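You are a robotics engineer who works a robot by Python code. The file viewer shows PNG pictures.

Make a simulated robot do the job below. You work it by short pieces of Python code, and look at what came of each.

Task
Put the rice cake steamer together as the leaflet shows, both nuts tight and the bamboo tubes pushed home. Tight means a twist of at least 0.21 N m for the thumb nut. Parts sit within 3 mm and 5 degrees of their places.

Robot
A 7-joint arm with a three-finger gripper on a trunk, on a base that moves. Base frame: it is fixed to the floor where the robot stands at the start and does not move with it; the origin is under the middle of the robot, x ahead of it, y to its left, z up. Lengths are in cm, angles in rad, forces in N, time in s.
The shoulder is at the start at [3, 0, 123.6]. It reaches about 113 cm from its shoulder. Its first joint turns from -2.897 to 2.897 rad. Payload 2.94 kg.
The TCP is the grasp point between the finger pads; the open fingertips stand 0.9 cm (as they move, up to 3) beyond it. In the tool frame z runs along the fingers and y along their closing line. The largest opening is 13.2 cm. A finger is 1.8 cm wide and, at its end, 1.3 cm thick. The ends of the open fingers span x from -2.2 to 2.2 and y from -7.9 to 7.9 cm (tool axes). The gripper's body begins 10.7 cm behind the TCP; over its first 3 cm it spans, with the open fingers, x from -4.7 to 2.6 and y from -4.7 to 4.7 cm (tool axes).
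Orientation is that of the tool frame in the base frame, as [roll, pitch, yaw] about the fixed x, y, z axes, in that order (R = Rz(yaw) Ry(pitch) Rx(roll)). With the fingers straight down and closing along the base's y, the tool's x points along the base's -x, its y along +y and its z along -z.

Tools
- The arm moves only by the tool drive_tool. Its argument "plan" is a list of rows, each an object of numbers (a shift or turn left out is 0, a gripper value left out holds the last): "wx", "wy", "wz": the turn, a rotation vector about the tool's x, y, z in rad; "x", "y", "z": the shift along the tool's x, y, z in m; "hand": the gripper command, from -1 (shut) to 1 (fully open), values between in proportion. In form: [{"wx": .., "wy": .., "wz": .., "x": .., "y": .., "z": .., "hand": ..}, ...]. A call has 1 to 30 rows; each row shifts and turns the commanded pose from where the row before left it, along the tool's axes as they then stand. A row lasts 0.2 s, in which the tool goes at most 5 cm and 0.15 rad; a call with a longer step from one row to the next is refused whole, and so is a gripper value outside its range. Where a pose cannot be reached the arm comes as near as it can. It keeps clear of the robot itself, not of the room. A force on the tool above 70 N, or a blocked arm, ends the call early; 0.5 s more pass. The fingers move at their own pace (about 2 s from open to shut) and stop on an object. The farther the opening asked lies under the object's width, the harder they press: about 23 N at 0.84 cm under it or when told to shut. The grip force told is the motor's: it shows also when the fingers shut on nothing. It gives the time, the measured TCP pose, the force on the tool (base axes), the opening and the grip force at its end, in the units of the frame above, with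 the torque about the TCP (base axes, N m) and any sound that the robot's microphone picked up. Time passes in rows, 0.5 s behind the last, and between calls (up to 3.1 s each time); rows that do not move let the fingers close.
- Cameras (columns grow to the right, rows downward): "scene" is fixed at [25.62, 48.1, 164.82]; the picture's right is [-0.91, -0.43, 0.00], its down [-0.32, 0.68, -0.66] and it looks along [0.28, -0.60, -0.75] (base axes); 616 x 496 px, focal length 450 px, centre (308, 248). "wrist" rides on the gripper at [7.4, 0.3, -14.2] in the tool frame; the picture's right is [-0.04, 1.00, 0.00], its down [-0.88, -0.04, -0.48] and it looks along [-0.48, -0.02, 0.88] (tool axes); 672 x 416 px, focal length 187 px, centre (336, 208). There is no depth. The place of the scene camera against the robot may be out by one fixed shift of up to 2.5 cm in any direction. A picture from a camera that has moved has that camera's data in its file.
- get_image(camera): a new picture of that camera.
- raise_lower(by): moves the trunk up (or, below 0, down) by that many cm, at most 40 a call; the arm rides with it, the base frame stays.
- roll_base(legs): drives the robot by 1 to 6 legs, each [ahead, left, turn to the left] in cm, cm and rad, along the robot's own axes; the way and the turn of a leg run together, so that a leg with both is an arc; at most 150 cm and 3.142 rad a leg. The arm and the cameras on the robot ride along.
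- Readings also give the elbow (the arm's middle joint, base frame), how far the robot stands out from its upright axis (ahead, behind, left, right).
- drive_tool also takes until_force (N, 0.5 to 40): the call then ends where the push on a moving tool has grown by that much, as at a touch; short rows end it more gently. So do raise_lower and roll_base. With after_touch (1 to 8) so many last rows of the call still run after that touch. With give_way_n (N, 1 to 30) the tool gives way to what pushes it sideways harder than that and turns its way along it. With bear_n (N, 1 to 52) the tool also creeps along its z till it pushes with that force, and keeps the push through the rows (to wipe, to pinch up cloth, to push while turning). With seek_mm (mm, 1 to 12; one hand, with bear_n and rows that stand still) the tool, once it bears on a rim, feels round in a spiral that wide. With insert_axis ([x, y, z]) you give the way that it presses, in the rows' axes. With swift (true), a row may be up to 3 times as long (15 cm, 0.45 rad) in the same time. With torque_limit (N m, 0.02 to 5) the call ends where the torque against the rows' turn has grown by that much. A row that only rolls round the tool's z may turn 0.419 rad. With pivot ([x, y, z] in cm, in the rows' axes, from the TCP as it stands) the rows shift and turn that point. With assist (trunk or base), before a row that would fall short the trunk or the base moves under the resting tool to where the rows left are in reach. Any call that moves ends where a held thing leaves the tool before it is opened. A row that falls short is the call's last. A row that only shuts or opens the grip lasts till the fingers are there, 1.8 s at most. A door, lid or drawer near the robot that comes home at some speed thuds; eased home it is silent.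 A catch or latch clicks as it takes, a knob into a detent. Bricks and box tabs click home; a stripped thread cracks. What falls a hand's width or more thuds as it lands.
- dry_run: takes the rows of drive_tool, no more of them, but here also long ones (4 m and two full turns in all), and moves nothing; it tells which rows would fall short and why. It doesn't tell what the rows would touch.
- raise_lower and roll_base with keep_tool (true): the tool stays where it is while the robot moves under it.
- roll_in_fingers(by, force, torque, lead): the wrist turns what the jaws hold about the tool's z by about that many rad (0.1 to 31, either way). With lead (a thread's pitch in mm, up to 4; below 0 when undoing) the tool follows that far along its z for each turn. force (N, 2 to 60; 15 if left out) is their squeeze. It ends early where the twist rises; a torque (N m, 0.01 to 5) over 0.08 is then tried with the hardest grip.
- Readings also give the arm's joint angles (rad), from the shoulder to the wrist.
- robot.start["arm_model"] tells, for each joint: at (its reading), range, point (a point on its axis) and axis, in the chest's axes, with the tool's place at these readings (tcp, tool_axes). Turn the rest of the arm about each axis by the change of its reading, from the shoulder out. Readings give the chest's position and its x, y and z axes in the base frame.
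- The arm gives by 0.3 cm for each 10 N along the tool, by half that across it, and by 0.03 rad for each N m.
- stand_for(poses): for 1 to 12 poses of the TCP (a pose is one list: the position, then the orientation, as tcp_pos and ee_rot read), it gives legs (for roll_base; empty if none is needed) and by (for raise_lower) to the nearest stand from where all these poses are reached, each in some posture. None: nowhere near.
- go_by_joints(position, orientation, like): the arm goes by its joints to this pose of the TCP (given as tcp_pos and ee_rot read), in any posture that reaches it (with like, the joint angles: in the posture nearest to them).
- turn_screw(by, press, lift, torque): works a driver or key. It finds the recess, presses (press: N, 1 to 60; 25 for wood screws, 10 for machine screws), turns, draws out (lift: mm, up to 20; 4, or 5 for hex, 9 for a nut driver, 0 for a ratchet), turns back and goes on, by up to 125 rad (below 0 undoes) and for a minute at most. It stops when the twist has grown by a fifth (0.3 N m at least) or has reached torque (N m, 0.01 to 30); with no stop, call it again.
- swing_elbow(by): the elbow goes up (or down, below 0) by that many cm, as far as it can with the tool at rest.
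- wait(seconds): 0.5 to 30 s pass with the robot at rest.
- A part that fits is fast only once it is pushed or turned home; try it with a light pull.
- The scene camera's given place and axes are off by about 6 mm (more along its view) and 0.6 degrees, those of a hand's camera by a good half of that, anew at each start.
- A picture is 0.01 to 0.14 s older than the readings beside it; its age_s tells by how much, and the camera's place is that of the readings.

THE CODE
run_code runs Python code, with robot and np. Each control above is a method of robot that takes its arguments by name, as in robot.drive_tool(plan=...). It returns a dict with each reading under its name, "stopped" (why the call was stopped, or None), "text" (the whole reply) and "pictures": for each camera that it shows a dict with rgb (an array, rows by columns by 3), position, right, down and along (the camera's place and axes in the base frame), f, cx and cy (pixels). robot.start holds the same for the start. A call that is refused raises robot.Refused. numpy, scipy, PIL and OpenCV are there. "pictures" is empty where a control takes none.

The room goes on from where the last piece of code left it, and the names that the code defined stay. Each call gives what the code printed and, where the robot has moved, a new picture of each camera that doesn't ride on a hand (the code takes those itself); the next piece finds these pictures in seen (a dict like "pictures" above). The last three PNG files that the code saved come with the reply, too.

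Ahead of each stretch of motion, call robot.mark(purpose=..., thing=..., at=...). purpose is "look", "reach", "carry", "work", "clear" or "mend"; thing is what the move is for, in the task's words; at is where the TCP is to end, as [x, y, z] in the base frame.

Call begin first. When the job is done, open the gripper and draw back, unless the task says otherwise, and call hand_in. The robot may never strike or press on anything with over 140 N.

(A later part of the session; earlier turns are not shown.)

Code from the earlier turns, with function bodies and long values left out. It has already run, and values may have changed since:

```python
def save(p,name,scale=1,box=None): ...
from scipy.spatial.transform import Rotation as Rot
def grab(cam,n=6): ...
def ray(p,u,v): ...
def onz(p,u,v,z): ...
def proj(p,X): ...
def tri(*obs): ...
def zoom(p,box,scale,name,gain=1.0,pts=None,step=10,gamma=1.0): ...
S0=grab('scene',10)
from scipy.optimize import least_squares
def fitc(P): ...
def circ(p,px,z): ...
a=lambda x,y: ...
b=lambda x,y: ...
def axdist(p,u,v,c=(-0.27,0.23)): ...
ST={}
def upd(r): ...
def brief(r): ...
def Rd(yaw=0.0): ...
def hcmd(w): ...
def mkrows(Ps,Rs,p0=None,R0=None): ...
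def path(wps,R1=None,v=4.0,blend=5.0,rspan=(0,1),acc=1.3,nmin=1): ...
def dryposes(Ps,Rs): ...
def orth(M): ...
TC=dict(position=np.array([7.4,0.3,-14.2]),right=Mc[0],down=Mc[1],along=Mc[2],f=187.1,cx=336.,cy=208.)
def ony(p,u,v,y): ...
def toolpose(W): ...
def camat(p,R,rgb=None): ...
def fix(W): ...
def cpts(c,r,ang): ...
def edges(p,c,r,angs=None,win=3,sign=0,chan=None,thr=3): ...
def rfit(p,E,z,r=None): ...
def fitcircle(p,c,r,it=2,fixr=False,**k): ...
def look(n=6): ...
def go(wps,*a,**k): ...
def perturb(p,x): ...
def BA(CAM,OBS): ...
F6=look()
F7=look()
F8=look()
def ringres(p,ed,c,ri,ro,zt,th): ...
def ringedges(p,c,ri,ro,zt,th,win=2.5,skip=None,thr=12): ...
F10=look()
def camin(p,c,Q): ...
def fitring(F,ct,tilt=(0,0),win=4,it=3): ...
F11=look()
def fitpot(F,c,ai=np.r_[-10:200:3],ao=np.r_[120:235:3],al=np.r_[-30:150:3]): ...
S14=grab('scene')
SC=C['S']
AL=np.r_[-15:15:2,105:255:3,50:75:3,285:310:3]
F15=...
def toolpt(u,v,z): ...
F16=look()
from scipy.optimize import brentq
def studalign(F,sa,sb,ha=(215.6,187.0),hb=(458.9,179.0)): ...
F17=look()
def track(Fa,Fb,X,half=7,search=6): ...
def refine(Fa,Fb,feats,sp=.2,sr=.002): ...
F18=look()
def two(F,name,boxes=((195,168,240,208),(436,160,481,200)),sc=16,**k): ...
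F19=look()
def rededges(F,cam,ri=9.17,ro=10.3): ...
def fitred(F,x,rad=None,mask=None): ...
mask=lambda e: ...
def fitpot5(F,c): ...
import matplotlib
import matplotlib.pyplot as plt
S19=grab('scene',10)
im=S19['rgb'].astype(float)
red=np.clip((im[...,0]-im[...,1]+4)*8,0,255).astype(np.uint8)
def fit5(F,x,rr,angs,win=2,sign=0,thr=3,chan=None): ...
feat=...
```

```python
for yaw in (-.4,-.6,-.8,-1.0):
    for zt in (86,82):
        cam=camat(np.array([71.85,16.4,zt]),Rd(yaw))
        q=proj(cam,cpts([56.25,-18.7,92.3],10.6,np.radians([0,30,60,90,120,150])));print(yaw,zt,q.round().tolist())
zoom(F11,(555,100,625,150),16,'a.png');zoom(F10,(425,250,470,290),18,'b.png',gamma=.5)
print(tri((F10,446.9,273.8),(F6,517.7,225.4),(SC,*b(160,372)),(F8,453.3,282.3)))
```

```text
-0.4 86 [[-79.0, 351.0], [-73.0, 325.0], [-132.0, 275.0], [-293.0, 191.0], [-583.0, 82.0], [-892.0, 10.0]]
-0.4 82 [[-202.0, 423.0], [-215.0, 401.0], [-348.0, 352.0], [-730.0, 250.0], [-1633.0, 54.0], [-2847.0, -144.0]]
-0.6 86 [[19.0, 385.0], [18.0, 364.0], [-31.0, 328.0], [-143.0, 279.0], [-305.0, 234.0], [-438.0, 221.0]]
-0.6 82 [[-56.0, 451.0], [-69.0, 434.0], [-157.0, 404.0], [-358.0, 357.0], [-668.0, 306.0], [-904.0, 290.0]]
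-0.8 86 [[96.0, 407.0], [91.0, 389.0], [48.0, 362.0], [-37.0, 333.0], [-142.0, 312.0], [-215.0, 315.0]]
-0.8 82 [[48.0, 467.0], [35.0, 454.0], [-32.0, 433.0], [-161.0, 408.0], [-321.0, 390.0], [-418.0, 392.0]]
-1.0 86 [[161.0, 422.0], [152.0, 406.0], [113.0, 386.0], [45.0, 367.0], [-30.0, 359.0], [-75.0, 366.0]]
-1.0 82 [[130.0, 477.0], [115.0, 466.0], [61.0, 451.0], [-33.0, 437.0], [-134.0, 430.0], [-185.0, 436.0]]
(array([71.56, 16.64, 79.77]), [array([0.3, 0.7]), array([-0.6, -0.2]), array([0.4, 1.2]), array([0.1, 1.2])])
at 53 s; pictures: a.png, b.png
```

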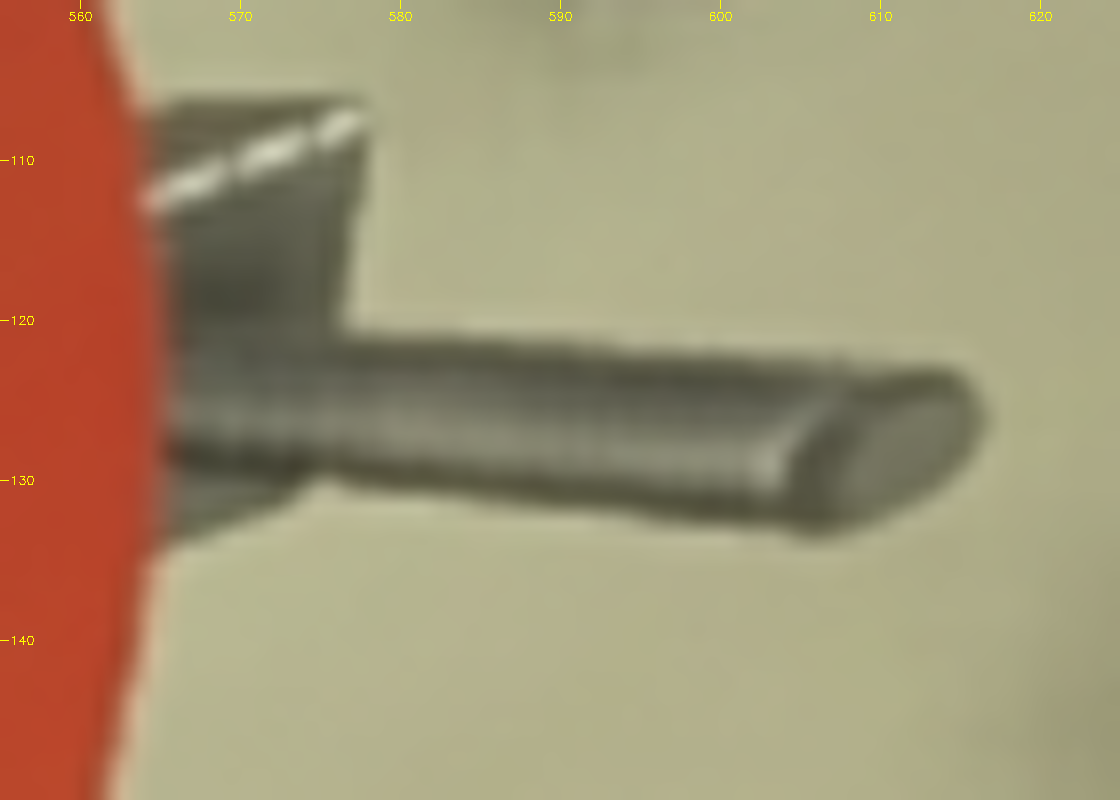

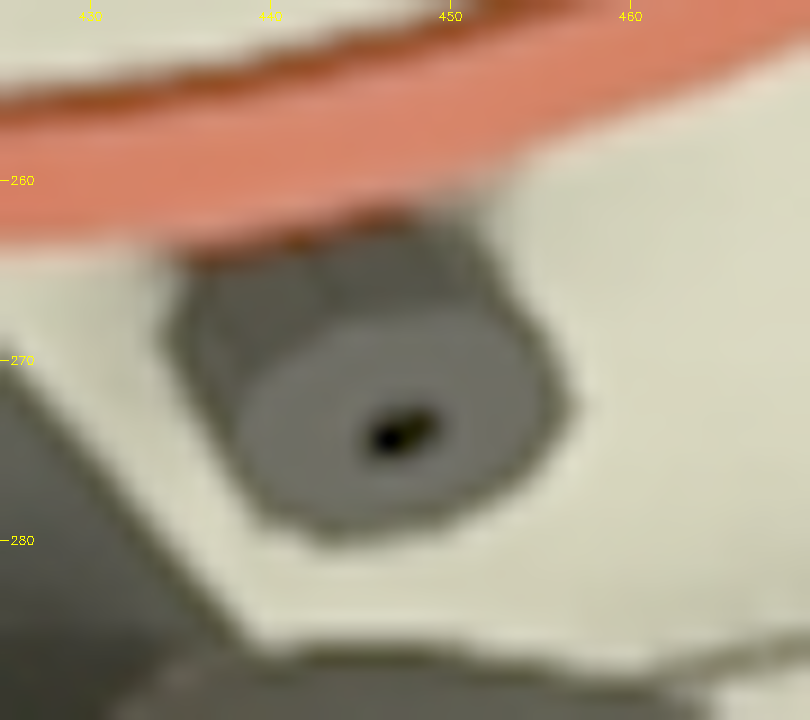

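```python
robot.mark(purpose='clear',thing='lid',at=[56.25,-18.7,101.5])
r=upd(robot.drive_tool(plan=[dict(hand=hcmd(2.8))]));brief(r)
F20=look()
x,e,E=fit5(F20,np.r_[F20['p']+F20['R']@[0,.03,4.22],0,0],10.57,AL);print(x[:3],x[3:].round(4).tolist(),e)
two(F20,'a.png',boxes=((185,168,240,218),(436,160,491,210)),sc=13)
robot.mark(purpose='reach',thing='thumb nut',at=[71.6,16.6,81.6])
r=go([[56.3,-18.6,103],[70.5,14.5,101.5],[71.6,16.6,86.3]],Rd(-.73),hand=hcmd(5.2),hand_at=.3,blend=[3,9],rspan=(.15,.85))
F21=look(10)
zoom(F21,(0,0,672,416),2,'w.png',step=50)
zoom(F21,(0,310,130,416),9,'b.png',gamma=.8)
```

```text
t 53.6 tcp [56.17, -18.87, 96.81] rot [-3.141, -0.004, 3.075] F [0.4, -0.7, 0.5] M [-0.01, -0.02, 0.0] w 2.84 gf 0.2 stop None
cam tcp [ 56.2  -18.73  96.74] read [56.17, -18.87, 96.81] cmd [ 56.19 -18.74  96.08] tilt/yaw [-0.0025, 0.0033, -0.0656]
[ 56.3  -18.57  92.74] [-0.0011, 0.015] 0.023
t 57.4 tcp [71.57, 16.83, 86.65] rot [3.14, 0.003, 2.414] F [0.4, 0.3, 0.3] M [0.0, -0.02, 0.01] w 5.27 gf 0.1 stop None
cam tcp [71.67 16.9  86.76] read [71.57, 16.83, 86.65] cmd [71.6 16.6 86.3] tilt/yaw [-0.0006, -0.004, -0.7269]
at 57 s; pictures: scene, a.png, w.png, b.png
```

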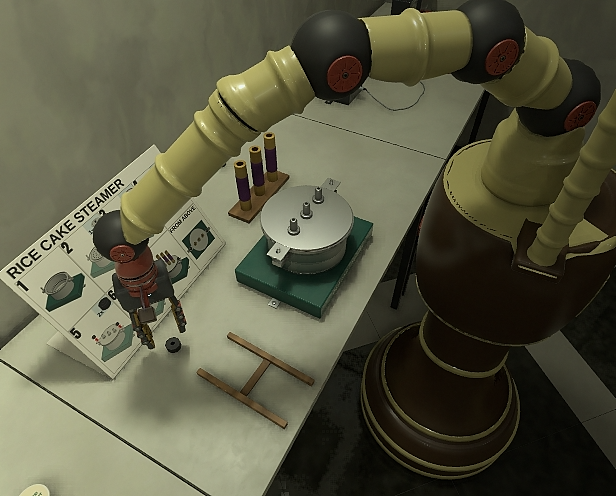

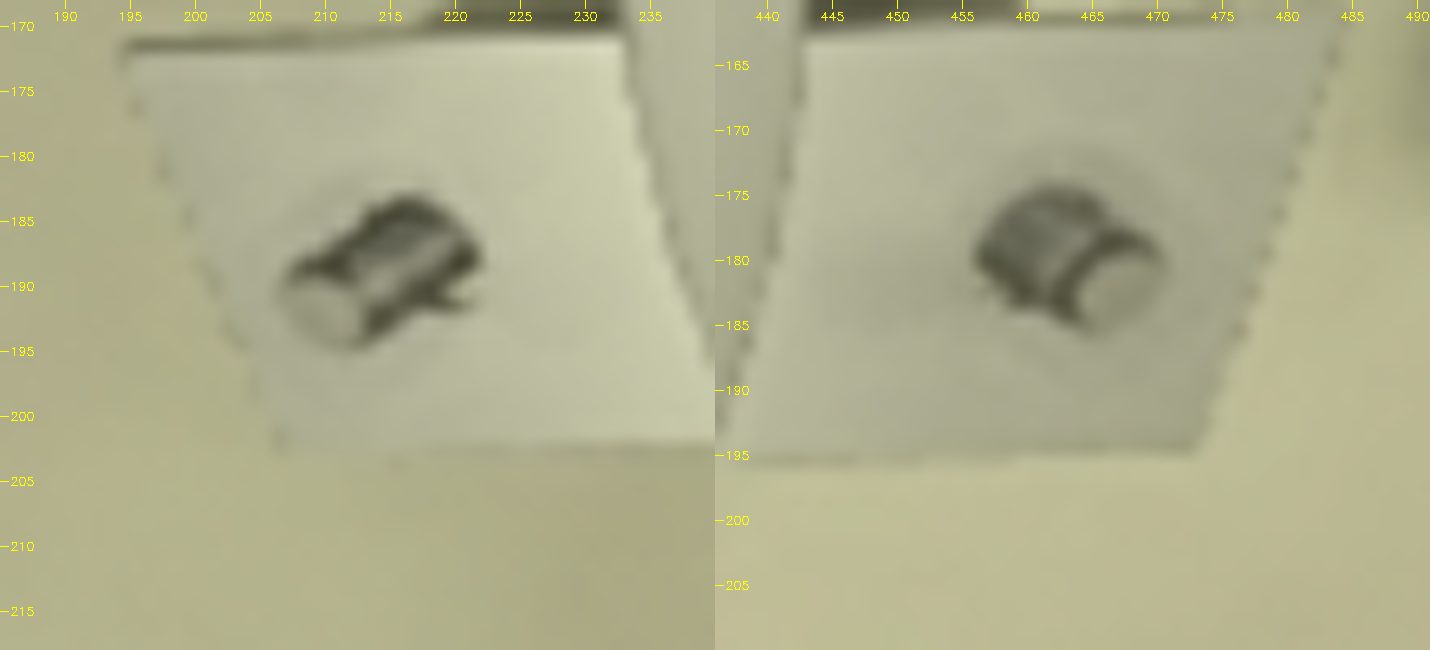

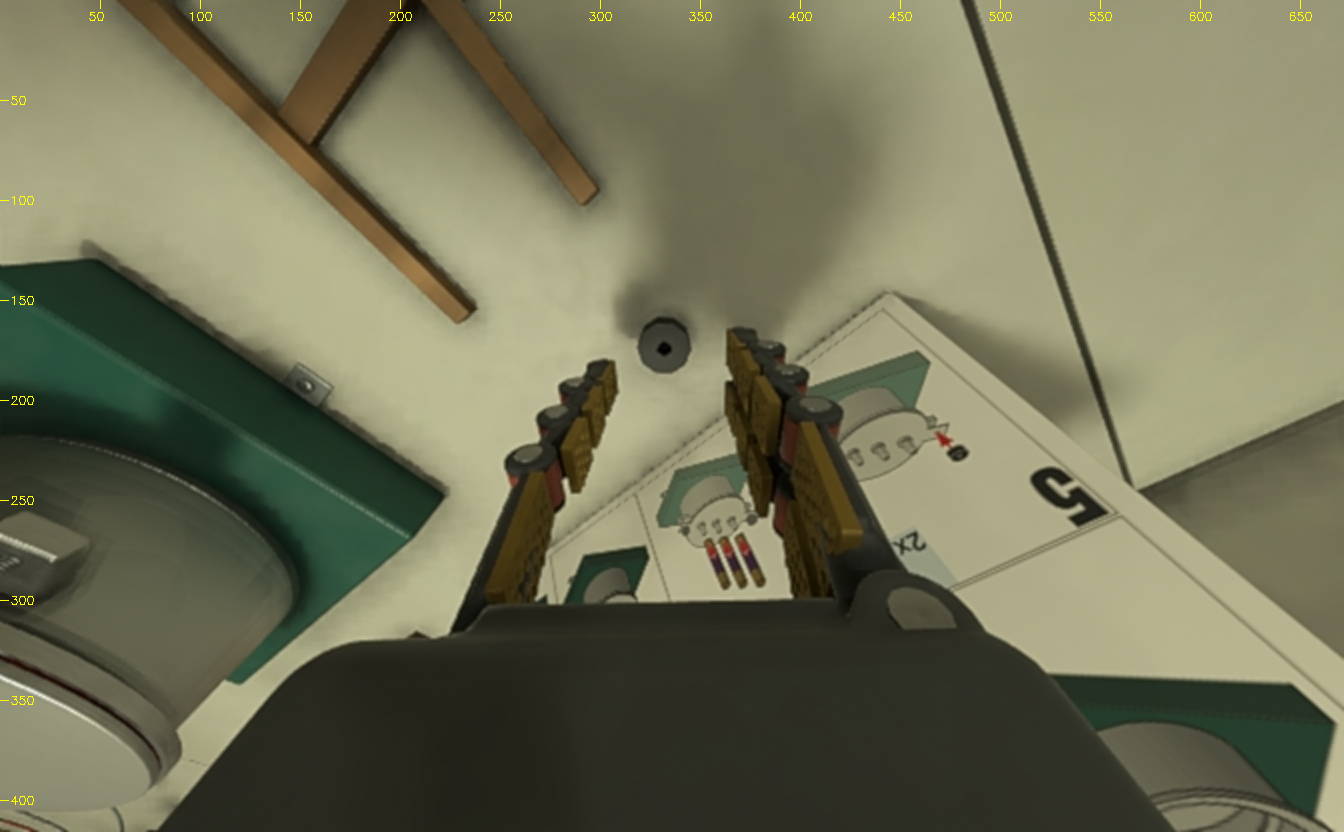

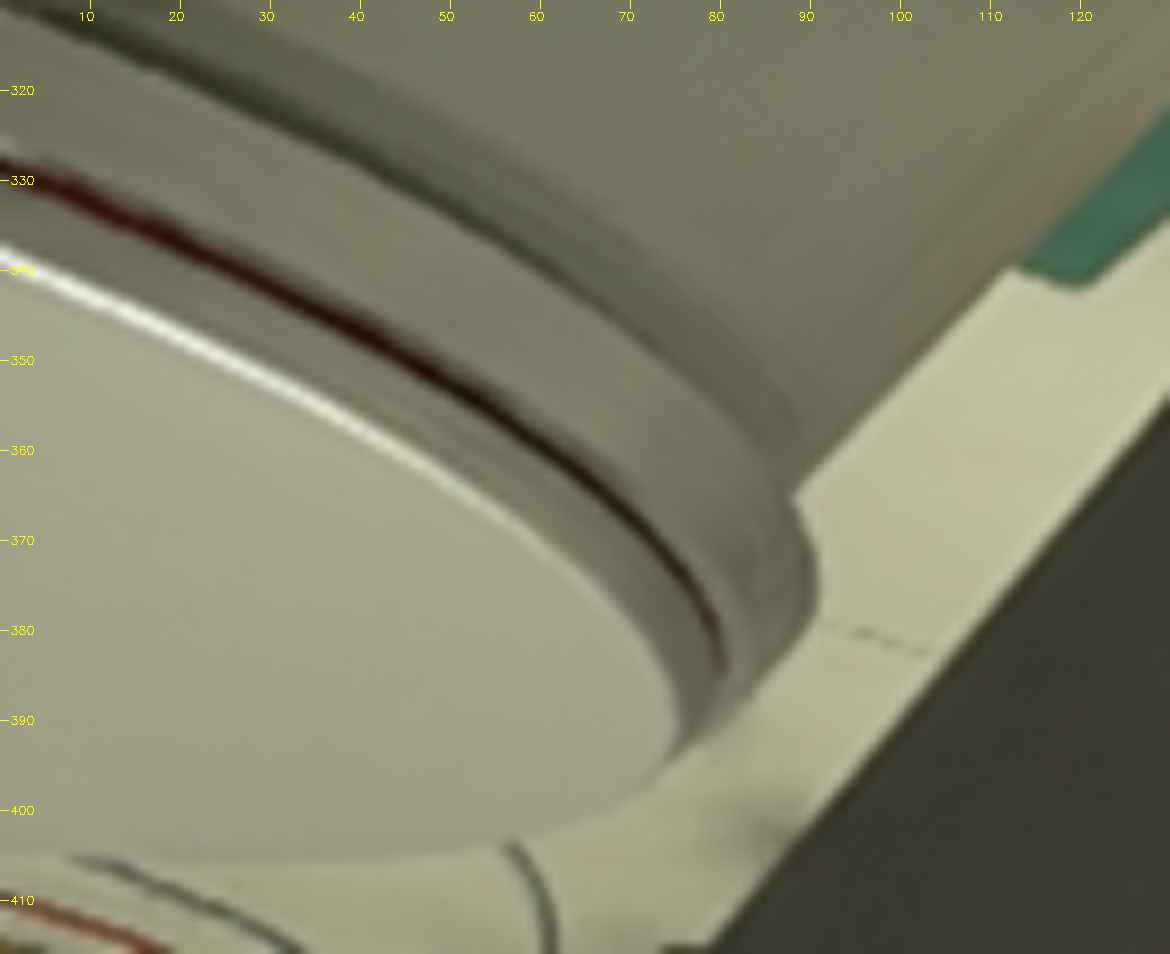

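```python
def oncyl(p,u,v,c,r):
    d=ray(p,u,v);o=p['position'][:2]-c;A=d[:2]@d[:2];B=o@d[:2];t=(-B-np.sqrt(B*B-A*(o@o-r*r)))/A
    X=p['position']+t*d;return round(X[2],2),round(np.degrees(np.arctan2(X[1]-c[1],X[0]-c[0])))
pc=np.array([56.3,-18.65])
for u in (10,30,50,65):
    col=F21['rgb'][:,u-1:u+1].astype(float).mean(1)
    v0=int(312+u*.42+ (u/65)**3*3)
    print('u',u)
    for v in range(v0,v0+32): print('  ',v+.5,col[v].round(),oncyl(F21,u,v+.5,pc,10.89),oncyl(F21,u,v+.5,pc,10.57)[0]) if u in (30,) else None
for u,vs in ((10,(316.2,329.5,333.6,340.5)),(30,(324.8,338.7,342.8,350.3)),(50,(335.5,350.3,353.7,362.5))):
    print(u,'flange bottom',oncyl(F21,u,vs[0],pc,10.89),'red start (lip in)',oncyl(F21,u,vs[1],pc,10.53),'lid bottom',oncyl(F21,u,vs[2],pc,10.57),'lid top',oncyl(F21,u,vs[3],pc,10.57))
zoom(F21,(310,150,355,195),20,'a.png',gamma=.7,step=5)
```

```text
u 10
u 30
   324.5 [87. 86. 68.] (np.float64(91.61), 69) 91.51
   325.5 [101. 100.  80.] (np.float64(91.66), 69) 91.56
   326.5 [100.  99.  78.] (np.float64(91.71), 68) 91.61
   327.5 [100.  98.  76.] (np.float64(91.76), 68) 91.66
   328.5 [100.  98.  77.] (np.float64(91.81), 68) 91.71
   329.5 [101. 100.  78.] (np.float64(91.86), 67) 91.76
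   330.5 [102. 100.  78.] (np.float64(91.91), 67) 91.81
   331.5 [102. 100.  78.] (np.float64(91.96), 67) 91.86
   332.5 [101. 100.  78.] (np.float64(92.01), 66) 91.91
   333.5 [102. 100.  78.] (np.float64(92.05), 66) 91.96
   334.5 [102. 100.  78.] (np.float64(92.1), 66) 92.01
   335.5 [101. 100.  78.] (np.float64(92.15), 65) 92.06
   336.5 [103. 101.  80.] (np.float64(92.2), 65) 92.11
   337.5 [104. 101.  81.] (np.float64(92.25), 65) 92.15
   338.5 [90. 86. 70.] (np.float64(92.29), 64) 92.2
   339.5 [73. 65. 52.] (np.float64(92.34), 64) 92.25
   340.5 [58. 46. 36.] (np.float64(92.39), 64) 92.3
   341.5 [35. 20. 11.] (np.float64(92.43), 63) 92.34
   342.5 [37. 24. 14.] (np.float64(92.48), 63) 92.39
   343.5 [72. 64. 50.] (np.float64(92.53), 63) 92.44
   344.5 [96. 94. 76.] (np.float64(92.57), 62) 92.48
   345.5 [100.  98.  79.] (np.float64(92.62), 62) 92.53
   346.5 [100.  98.  78.] (np.float64(92.67), 62) 92.58
   347.5 [102. 100.  80.] (np.float64(92.71), 61) 92.62
   348.5 [100.  99.  78.] (np.float64(92.76), 61) 92.67
   349.5 [98. 96. 75.] (np.float64(92.8), 61) 92.72
   350.5 [116. 116.  96.] (np.float64(92.85), 60) 92.76
   351.5 [178. 178. 159.] (np.float64(92.89), 60) 92.81
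   352.5 [213. 213. 194.] (np.float64(92.94), 60) 92.85
   353.5 [169. 170. 148.] (np.float64(92.98), 59) 92.9
   354.5 [148. 148. 124.] (np.float64(93.03), 59) 92.94
   355.5 [152. 152. 125.] (np.float64(93.07), 59) 92.99
u 50
u 65
10 flange bottom (np.float64(91.64), 76) red start (lip in) (np.float64(92.2), 72) lid bottom (np.float64(92.4), 71) lid top (np.float64(92.73), 68)
30 flange bottom (np.float64(91.63), 69) red start (lip in) (np.float64(92.2), 64) lid bottom (np.float64(92.41), 62) lid top (np.float64(92.75), 60)
50 flange bottom (np.float64(91.64), 60) red start (lip in) (np.float64(92.24), 53) lid bottom (np.float64(92.41), 52) lid top (np.float64(92.81), 49)
at 57 s; pictures: a.png
```

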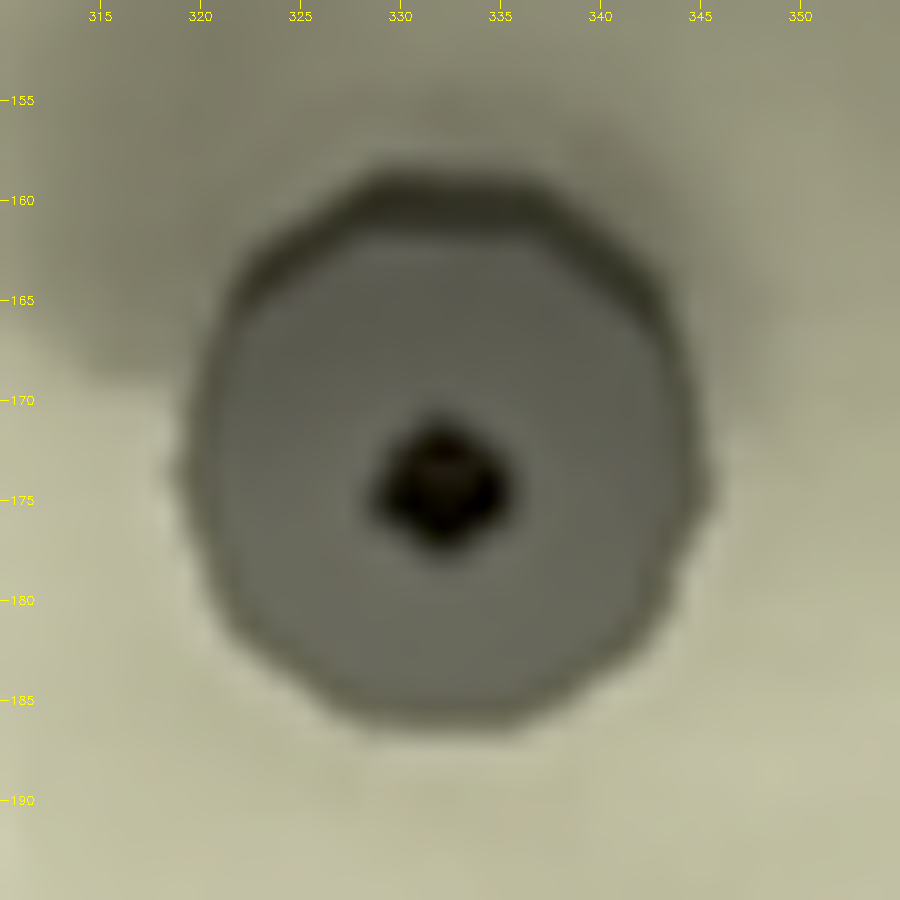

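```python
def fitnut(F,c,R0=1.6,phi=None,angs=None,win=2.0,freez=False,thr=6):
    "decagon fit of the top face outline"
    def rad(a,R_,ph): return R_*np.cos(np.pi/10)/np.cos((a-ph+np.pi/10)%(np.pi/5)-np.pi/10)   # ph: direction of a flat's normal
    c=np.array(c,float)
    E=edges(F,c,R0*.975,angs=angs if angs is not None else np.arange(0,360,4),win=win,thr=thr)
    Pw=np.array([onz(F,u,v,c[2]) for u,v in E])[:,:2]
    f=lambda x:np.linalg.norm(Pw-x[:2],axis=1)-rad(np.arctan2(*(Pw-x[:2]).T[::-1]),x[2],x[3])
    s=min([least_squares(f,[c[0],c[1],R0,ph],loss='cauchy',f_scale=.03) for ph in np.arange(0,.62,.1)],key=lambda s:s.cost)
    return np.r_[s.x[:2],c[2]],s.x[2],s.x[3]%(np.pi/5),np.median(abs(s.fun)).round(3),E
X,res=tri((F21,332.2,174.5),(F10,446.9,273.8),(F6,517.7,225.4),(F8,453.3,282.3));print(X,res)
for z in (79.5,79.8):
    c0=onz(F21,332.2,174.5,z);cn,Rn,ph,e,E=fitnut(F21,c0);print(c0,cn,Rn,ph,e)
print('bottom edge z',[ (z,onz(F21,332.5,158.5,z)) for z in (77.9,78.1)],onz(F21,332.3,162.1,79.7))
```

```text
[71.44 16.64 79.77] [array([ 0.4, -0.1]), array([0.2, 0.2]), array([-0.3, -0.7]), array([0. , 0.7])]
[71.47 16.54 79.5 ] [71.45 16.55 79.5 ] 1.632472515867434 0.4827824308203134 0.021
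[71.4  16.61 79.8 ] [71.36 16.65 79.8 ] 1.6300376438215525 0.4398055760503715 0.02
bottom edge z [(77.9, array([70.41, 17.6 , 77.9 ])), (78.1, array([70.37, 17.64, 78.1 ]))] [70.39 17.63 79.7 ]
at 57 s; pictures: none, as the robot has not moved
```

```python
def blobc(F,uv,rad=5.5):
    g=F['rgb'].astype(float).mean(2);u,v=uv
    for it in range(4):
        yy,xx=np.mgrid[int(v-9):int(v+10),int(u-9):int(u+10)];m=(xx+.5-u)**2+(yy+.5-v)**2<rad**2
        p=g[yy,xx];hi=np.percentile(p[m],75);lo=p[m].min();w=np.clip((hi-p)/(hi-lo)-.3,0,.5)*m
        u,v=(w*(xx+.5)).sum()/w.sum(),(w*(yy+.5)).sum()/w.sum()
    return np.array([u,v])
r=go([[71.42,16.58,81.6]],Rd(-.433),hand=hcmd(4.2),v=1.5,acc=.8,rspan=(0,.7))
F22=look()
uv=blobc(F22,proj(F22,[71.42,16.6,79.7]),6.5);ct=F22['R'].T@(onz(F22,*uv,79.7)-F22['p']);print(uv,ct)
zoom(F22,(300,155,375,230),12,'a.png',gamma=.7,step=5,pts=[uv,proj(TC,[0,0,ct[2]])])
```

```text
t 59.0 tcp [71.09, 16.35, 81.22] rot [3.14, 0.004, 2.705] F [0.2, -0.2, 0.8] M [-0.02, 0.0, 0.01] w 4.24 gf 0.0 stop None
cam tcp [71.33 16.35 81.3 ] read [71.09, 16.35, 81.22] cmd [71.42 16.58 81.6 ] tilt/yaw [0.0023, -0.0033, -0.4364]
[338.21 194.04] [-0.09  0.25  1.6 ]
at 59 s; pictures: scene, a.png
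```

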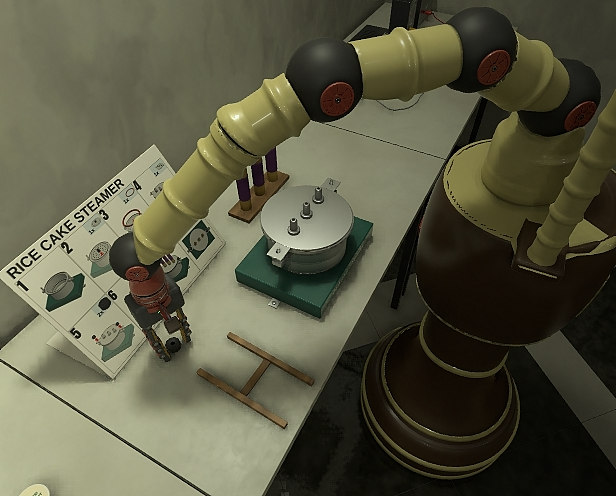

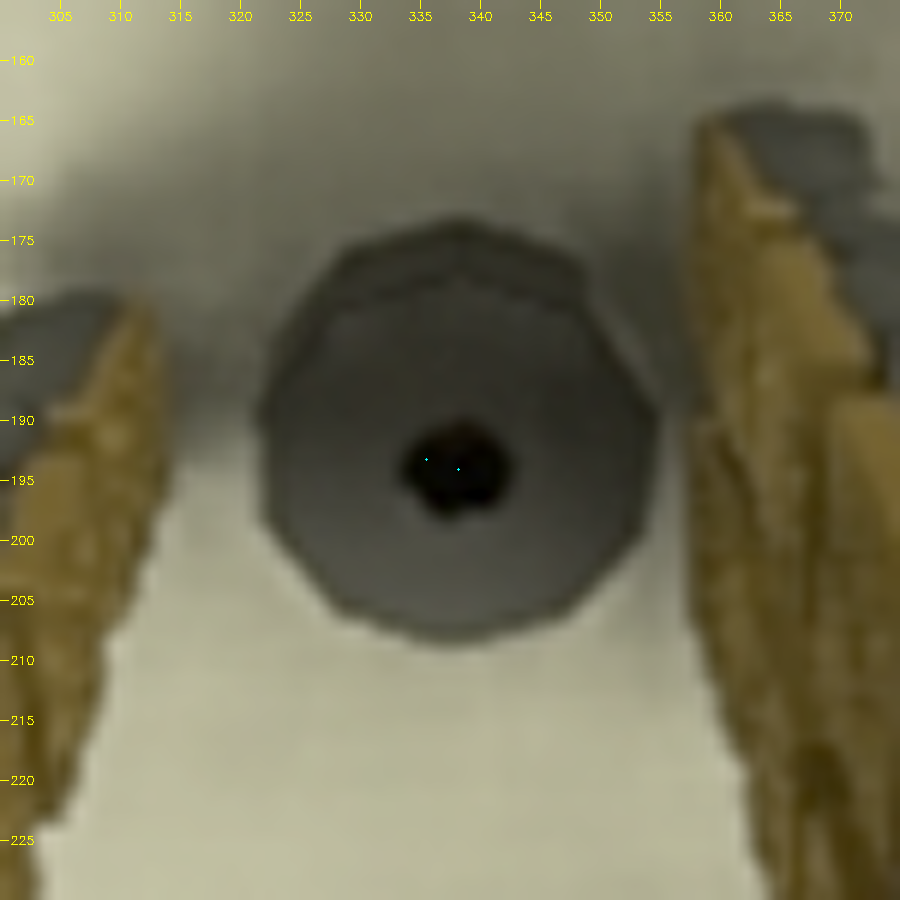

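```python
Ps=[ST['p']+ST['R']@np.array([-.08,.2,-.38])];ST['cmd']=Ps[0]
rows=mkrows(Ps,[ST['R']])+[dict(),dict(hand=-1.0)]
r=upd(robot.drive_tool(plan=rows));brief(r)
F23=look()
uv=blobc(F23,proj(F23,[71.42,16.6,79.7]),6.5);ct=F23['R'].T@(onz(F23,*uv,79.7)-F23['p']);print(uv,ct)
zoom(F23,(300,155,375,230),12,'a.png',gamma=.7,step=5,pts=[uv,proj(TC,[0,0,ct[2]])])
```

```text
t 60.4 tcp [71.34, 16.44, 81.63] rot [3.141, 0.0, 2.704] F [0.0, 0.5, 0.5] M [-0.03, 0.0, -0.02] w 2.98 gf 22.5 stop None
cam tcp [71.46 16.53 81.68] read [71.34, 16.44, 81.63] cmd [71.49 16.5  81.68] tilt/yaw [0.0008, -0.0029, -0.4375]
[335.92 190.73] [0.08 0.04 1.98]
at 60 s; pictures: scene, a.png
```

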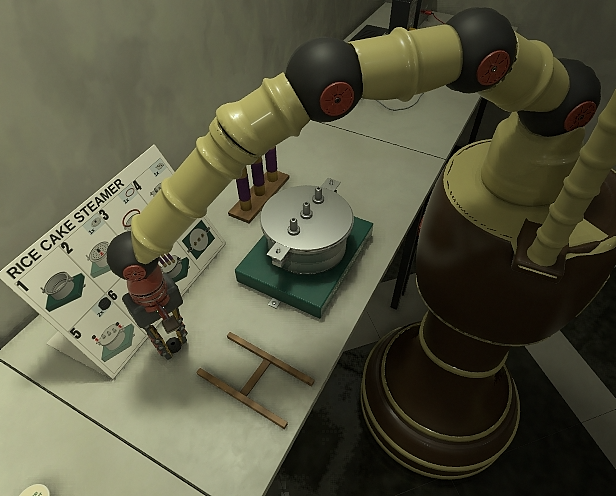

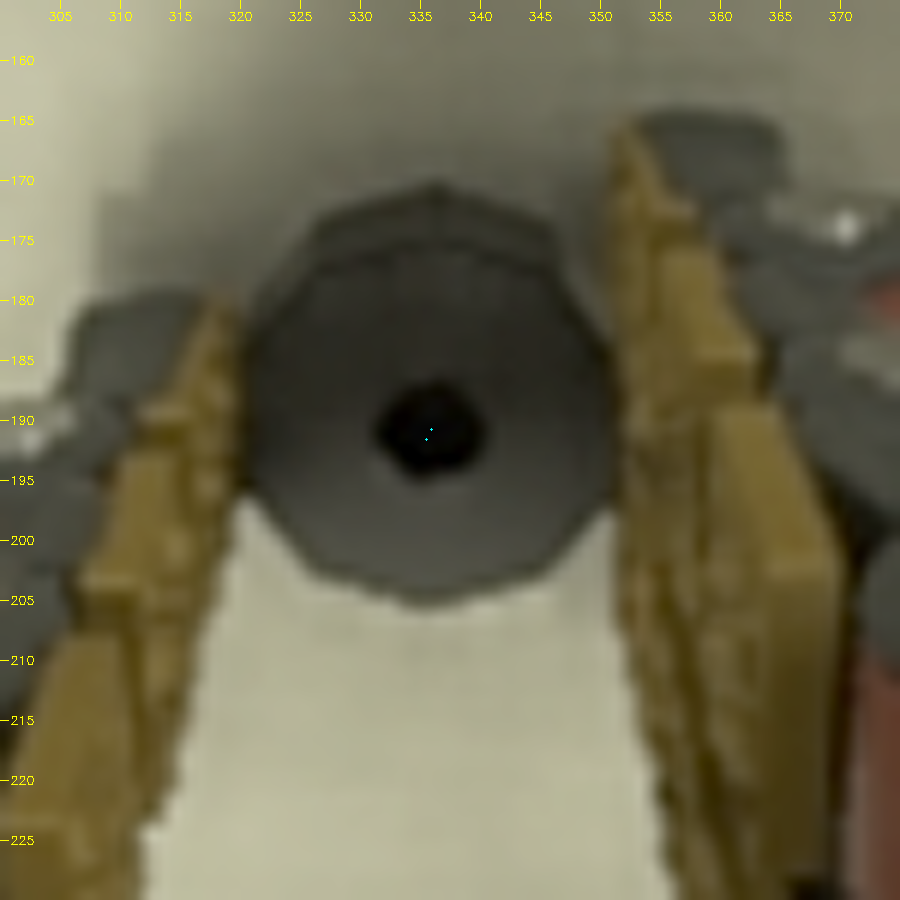

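```python
NUTA=np.array([.08,.04,1.98])
robot.mark(purpose='carry',thing='thumb nut',at=[57.0,-6.15,97.4])
r=go([[71.0,16.0,101],[60,-4,100.8],[58.6,-6.2,98.9]],Rd(-.06),blend=[9,3],rspan=(.1,.85))
F24=look()
zoom(F24,(60,60,480,300),3.2,'w.png',gamma=.9)
zoom(F24,(295,135,380,215),12,'a.png',gamma=.9,step=5)
```

```text
t 63.6 tcp [58.75, -6.36, 98.97] rot [-3.141, 0.0, 3.085] F [0.2, 0.4, -0.2] M [0.0, -0.06, -0.03] w 2.98 gf 22.7 stop None
cam tcp [58.78 -6.2  99.06] read [58.75, -6.36, 98.97] cmd [58.6 -6.2 98.9] tilt/yaw [-0.0002, -0.0002, -0.0575]
at 64 s; pictures: scene, w.png, a.png
```

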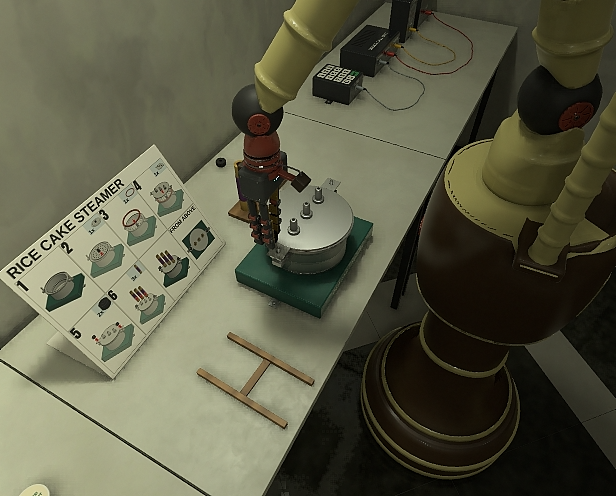

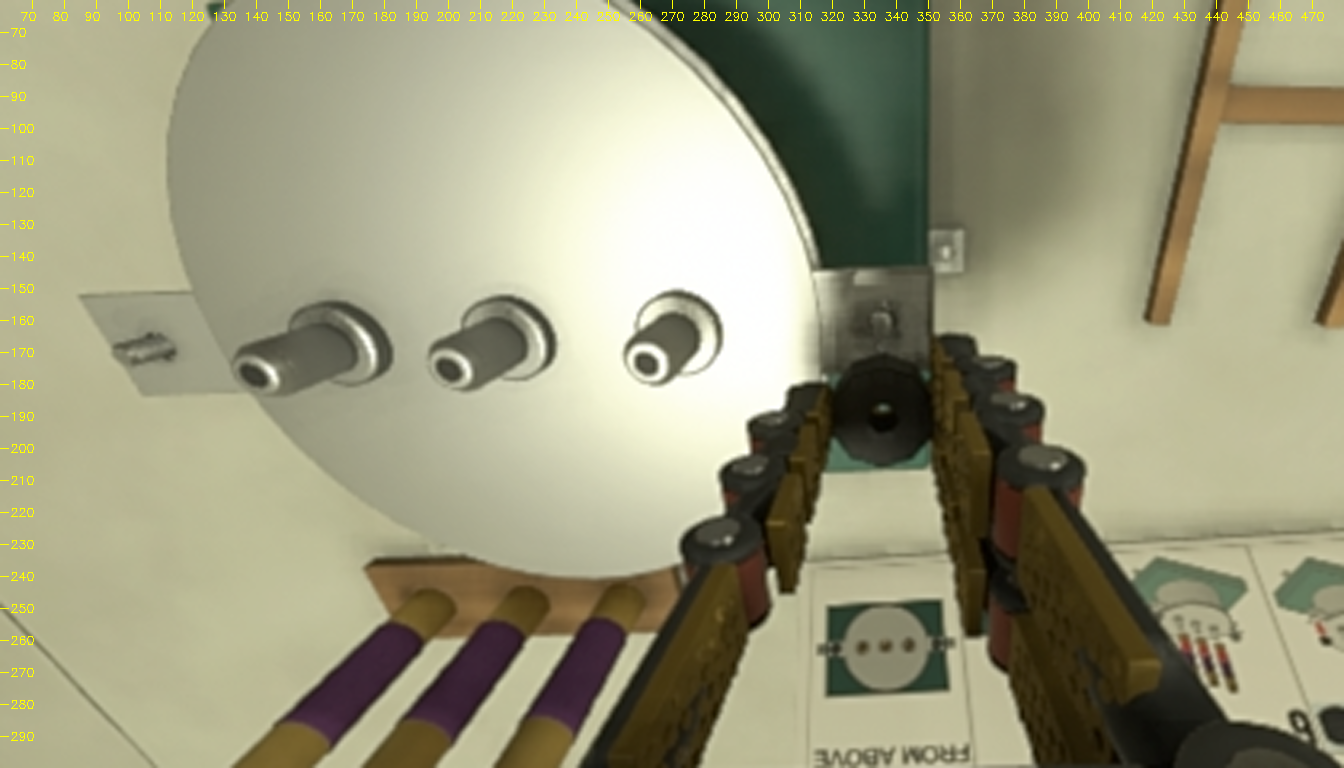

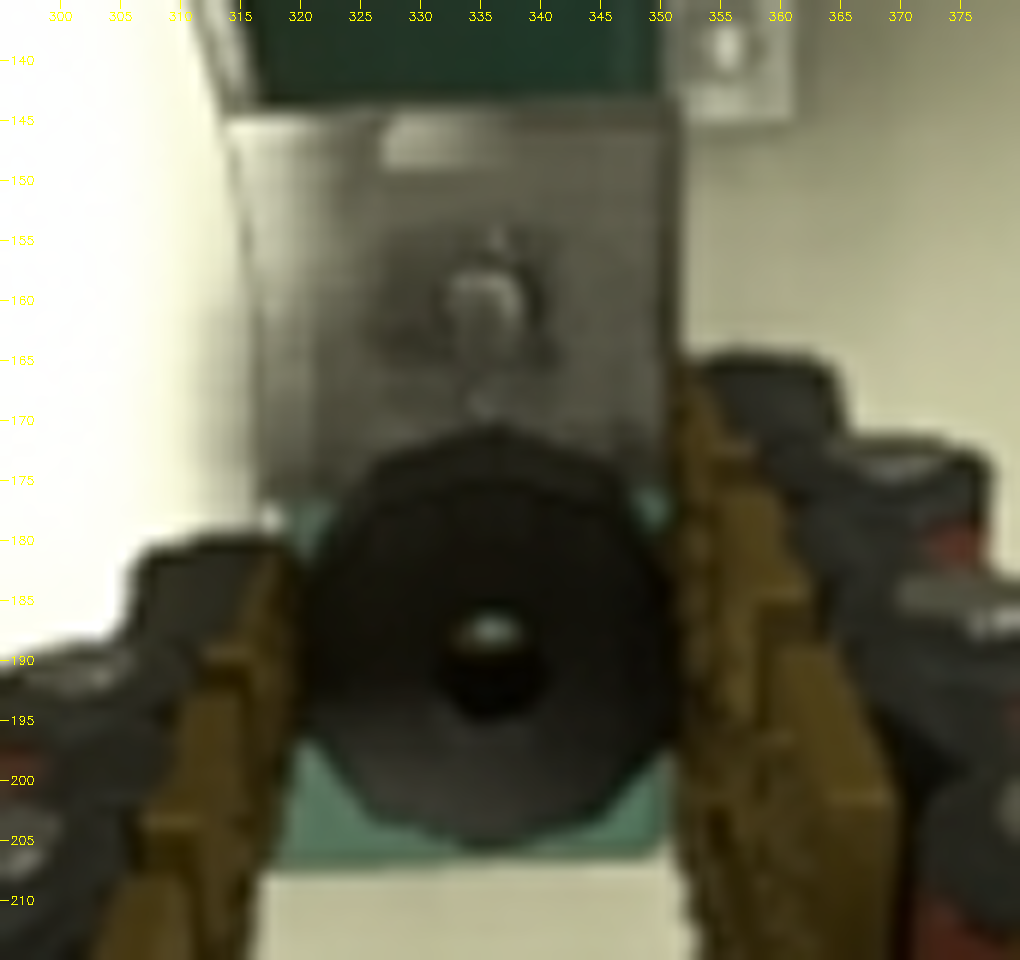

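```python
zoom(F24,(80,145,130,190),16,'a.png',step=5)
zoom(F24,(320,145,350,175),24,'b.png',step=5,gain=1.6)
z=brentq(lambda z:np.linalg.norm(onz(F24,335,161.3,z)-onz(F24,99,169.7,z))-25.36,85,100);print(z,onz(F24,335,161.3,z),onz(F24,99,169.7,z))
cl,rl,e,n,E=fitcircle(F24,[56.3,-18.6,92.75],10.57,win=3,it=3,angs=np.r_[-60:45:3,170:255:3]);print(cl,rl,e,n)
for z in (96,96.2):print([onz(F24,*px,z) for px in [(139.4,176.6),(200.5,174.8),(261.6,173.2)]])
print(F24['p']+F24['R']@NUTA)
```

```text
93.65120196245353 [56.82 -6.06 93.65] [ 55.17 -31.37  93.65]
[ 56.14 -18.6   92.75] 10.591382156717335 0.018 60
[array([ 55.8 , -24.86,  96.  ]), array([ 56.22, -18.93,  96.  ]), array([ 56.65, -13.06,  96.  ])]
[array([ 55.75, -24.64,  96.2 ]), array([ 56.17, -18.78,  96.2 ]), array([ 56.59, -12.98,  96.2 ])]
[58.71 -6.15 97.08]
at 64 s; pictures: a.png, b.png
```

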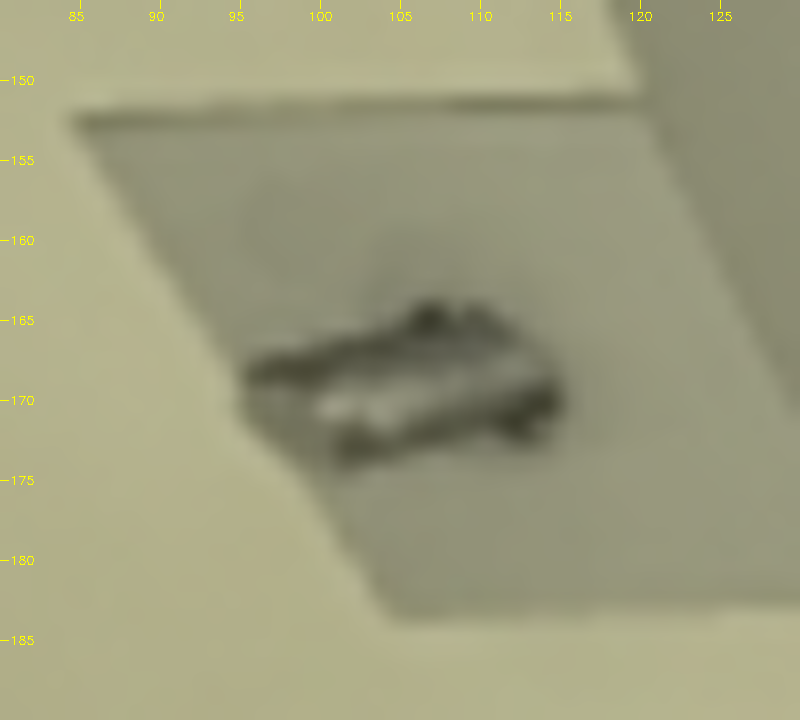

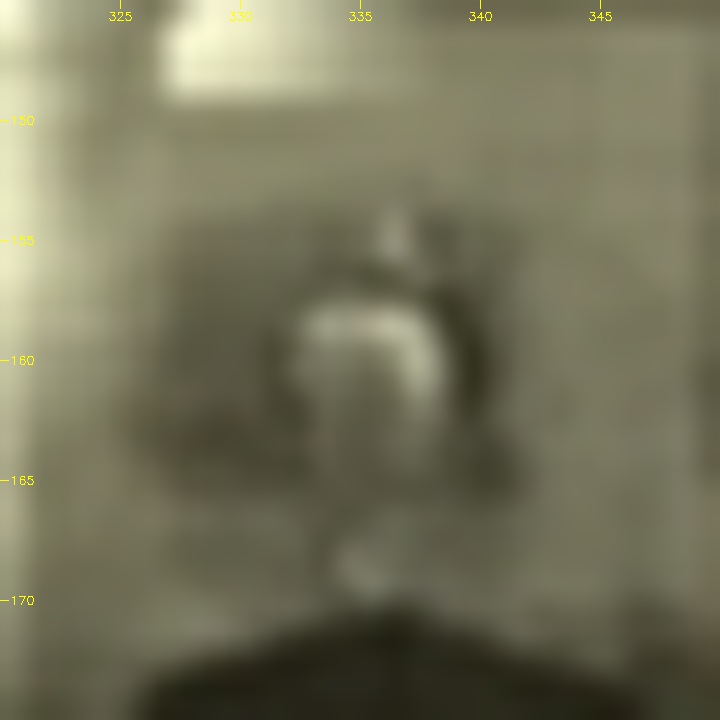

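```python
STUD_A=np.array([56.89,-6.07,93.7])
FE24=[(139.4,176.6,96.1),(200.5,174.8,96.1),(261.6,173.2,96.1),(104,169.5,93.2),(85.5,153,92.7),(355.6,138.5,78.2),(421.5,159,79.2),(175,237,79.1),(443,88,78.5)]
r=go([ST['p']+[-1.82,.08,-.6],ST['p']+[-1.82,.08,-1.25]],ST['R'],v=1.0,acc=.6,blend=.4)
F25=look()
F25r=refine(F24,F25,FE24)
def nuterr(Fr,nut,stud):
    d=stud-(Fr['p']+Fr['R']@np.r_[nut[:2],3.7]);print('stud - nut bottom',d,'tcp',Fr['p']);return d
d=nuterr(F25r,NUTA,STUD_A)
zoom(F25,(295,145,380,225),12,'a.png',gamma=.7,step=5)
```

```text
t 64.7 tcp [57.05, -6.23, 97.63] rot [3.141, -0.003, 3.082] F [-0.1, 0.9, -0.6] M [-0.01, -0.02, -0.02] w 2.98 gf 23.1 stop None
cam tcp [57.22 -6.1  97.56] read [57.05, -6.23, 97.63] cmd [56.96 -6.12 97.81] tilt/yaw [0.0009, 0.0016, -0.0582]
refine [-0.21  0.    0.11] [-0.0018, -0.0019, 0.0008] res px [0.0, -0.1, 0.1, -0.1, -0.0, -0.1, -0.2, 0.1, 0.1, 0.2, -0.1, 0.6, -0.0, 0.1, 0.0, -0.1] [np.float32(0.07), np.float32(0.02), np.float32(0.04), np.float32(0.15), np.float32(0.01), np.float32(0.19), np.float32(0.02), np.float32(0.01), np.float32(0.02)]
stud - nut bottom [-0.04 -0.02 -0.26] tcp [57.01 -6.09 97.66]
at 65 s; pictures: scene, a.png
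```

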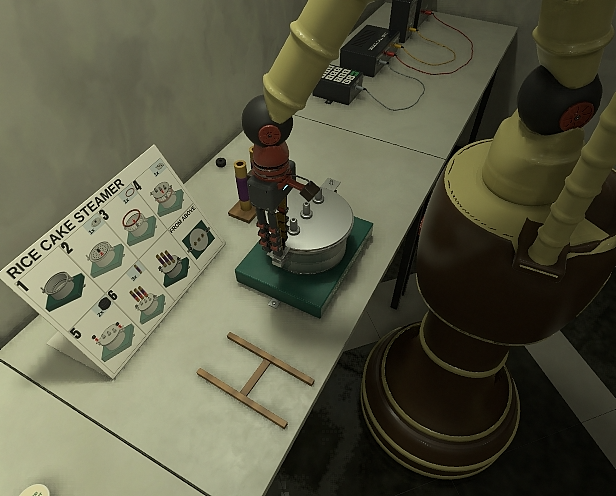

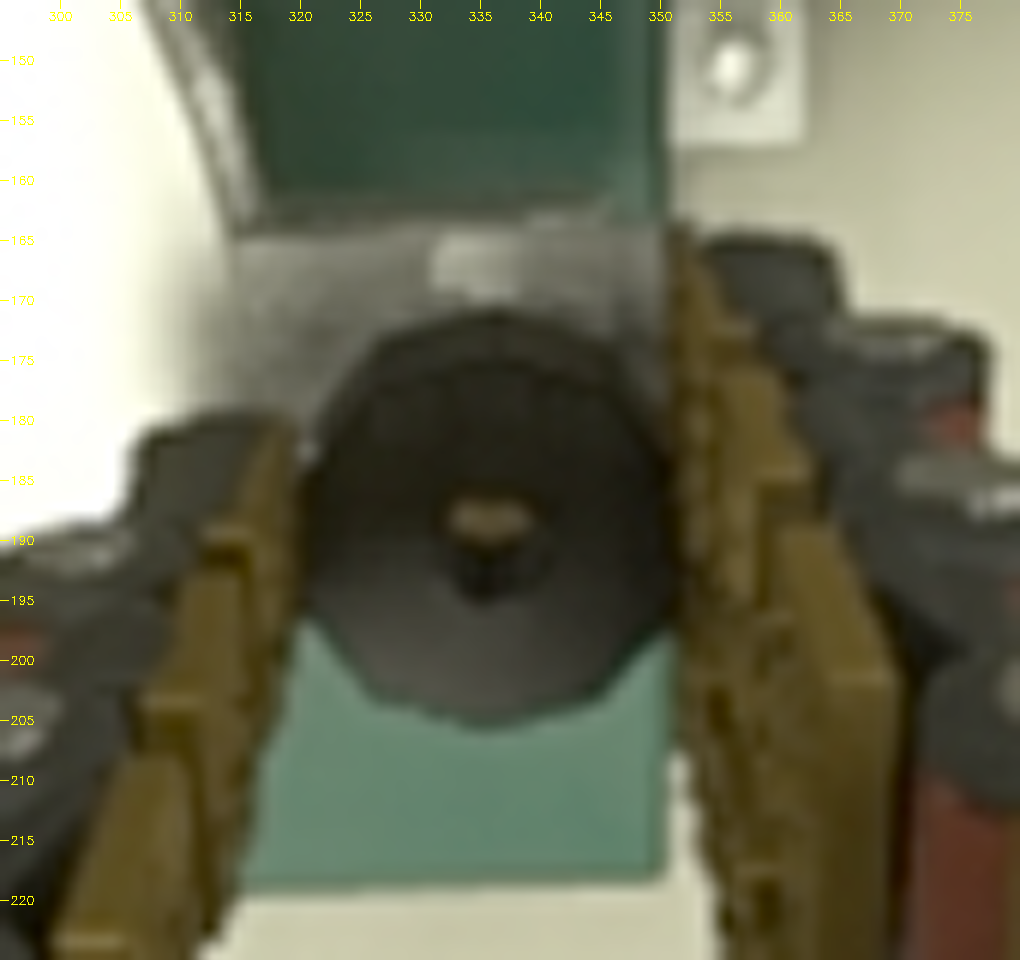

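```python
p0=ST['p'].copy();Ps=[p0+[-.02,-.01,-z] for z in np.arange(.12,1.1,.12)];ST['cmd']=Ps[-1]
r=upd(robot.drive_tool(plan=mkrows(Ps,[ST['R']]*len(Ps)),until_force=4));brief(r);print(r['text'])
F26=look();F26r=refine(F24,F26,FE24);d=nuterr(F26r,NUTA,STUD_A)
zoom(F26,(295,145,380,225),12,'a.png',gamma=.7,step=5)
```

```text
t 66.7 tcp [57.04, -6.16, 97.01] rot [3.141, 0.002, 3.085] F [2.0, -1.6, -0.5] M [0.03, -0.08, 0.05] w 2.98 gf 22.9 stop stopped in row 7: the force on the tool changed by as much as was asked; the commanded pose now lies on the row's line, as far along as the tool got
clock: 66.7
tcp_pos: [57.04, -6.16, 97.01]
ee_rot: [3.141, 0.002, 3.085]
contact_force: [2.0, -1.6, -0.5]
wrist_torque: [0.03, -0.08, 0.05]
grip_width: 2.98
gripper_force: 22.9
joint angles: [-0.585, 0.23, 0.634, 1.728, -0.002, 0.545, 0.644]
elbow: [35.22, -20.56, 157.42]
joints allow a turn about the tool's z of: [2.269, -3.491]
trunk travel left (down, up): [-30.5, 23.5]
robot x, y, heading: [11.7, -34.24, -0.0]
stands out: [51.8, 28.5, 34.2, 27.0]
chest position: [12.29, -33.81, 123.9]
chest axes: [[1.0, 0.0012, -0.0043], [-0.0012, 1.0, -0.0029], [0.0043, 0.0029, 1.0]]
stopped in row 7: the force on the tool changed by as much as was asked; the commanded pose now lies on the row's line, as far along as the tool got
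cam tcp [57.11 -6.2  97.02] read [57.04, -6.16, 97.01] cmd [57.2  -6.11 96.48] tilt/yaw [0.0001, -0.0028, -0.0564]
refine [-0.14  0.07  0.08] [-0.001, -0.0013, 0.0009] res px [0.0, -0.1, 0.0, -0.1, -0.0, -0.0, 0.2, -0.1, -0.1, 0.3, -0.0, 0.6, -0.1, 0.1, 0.0, -0.2] [np.float32(0.05), np.float32(0.03), np.float32(0.04), np.float32(0.15), np.float32(0.02), np.float32(0.27), np.float32(0.01), np.float32(0.01), np.float32(0.03)]
stud - nut bottom [-0.02  0.02  0.3 ] tcp [56.97 -6.13 97.1 ]
at 67 s; pictures: scene, a.png
```

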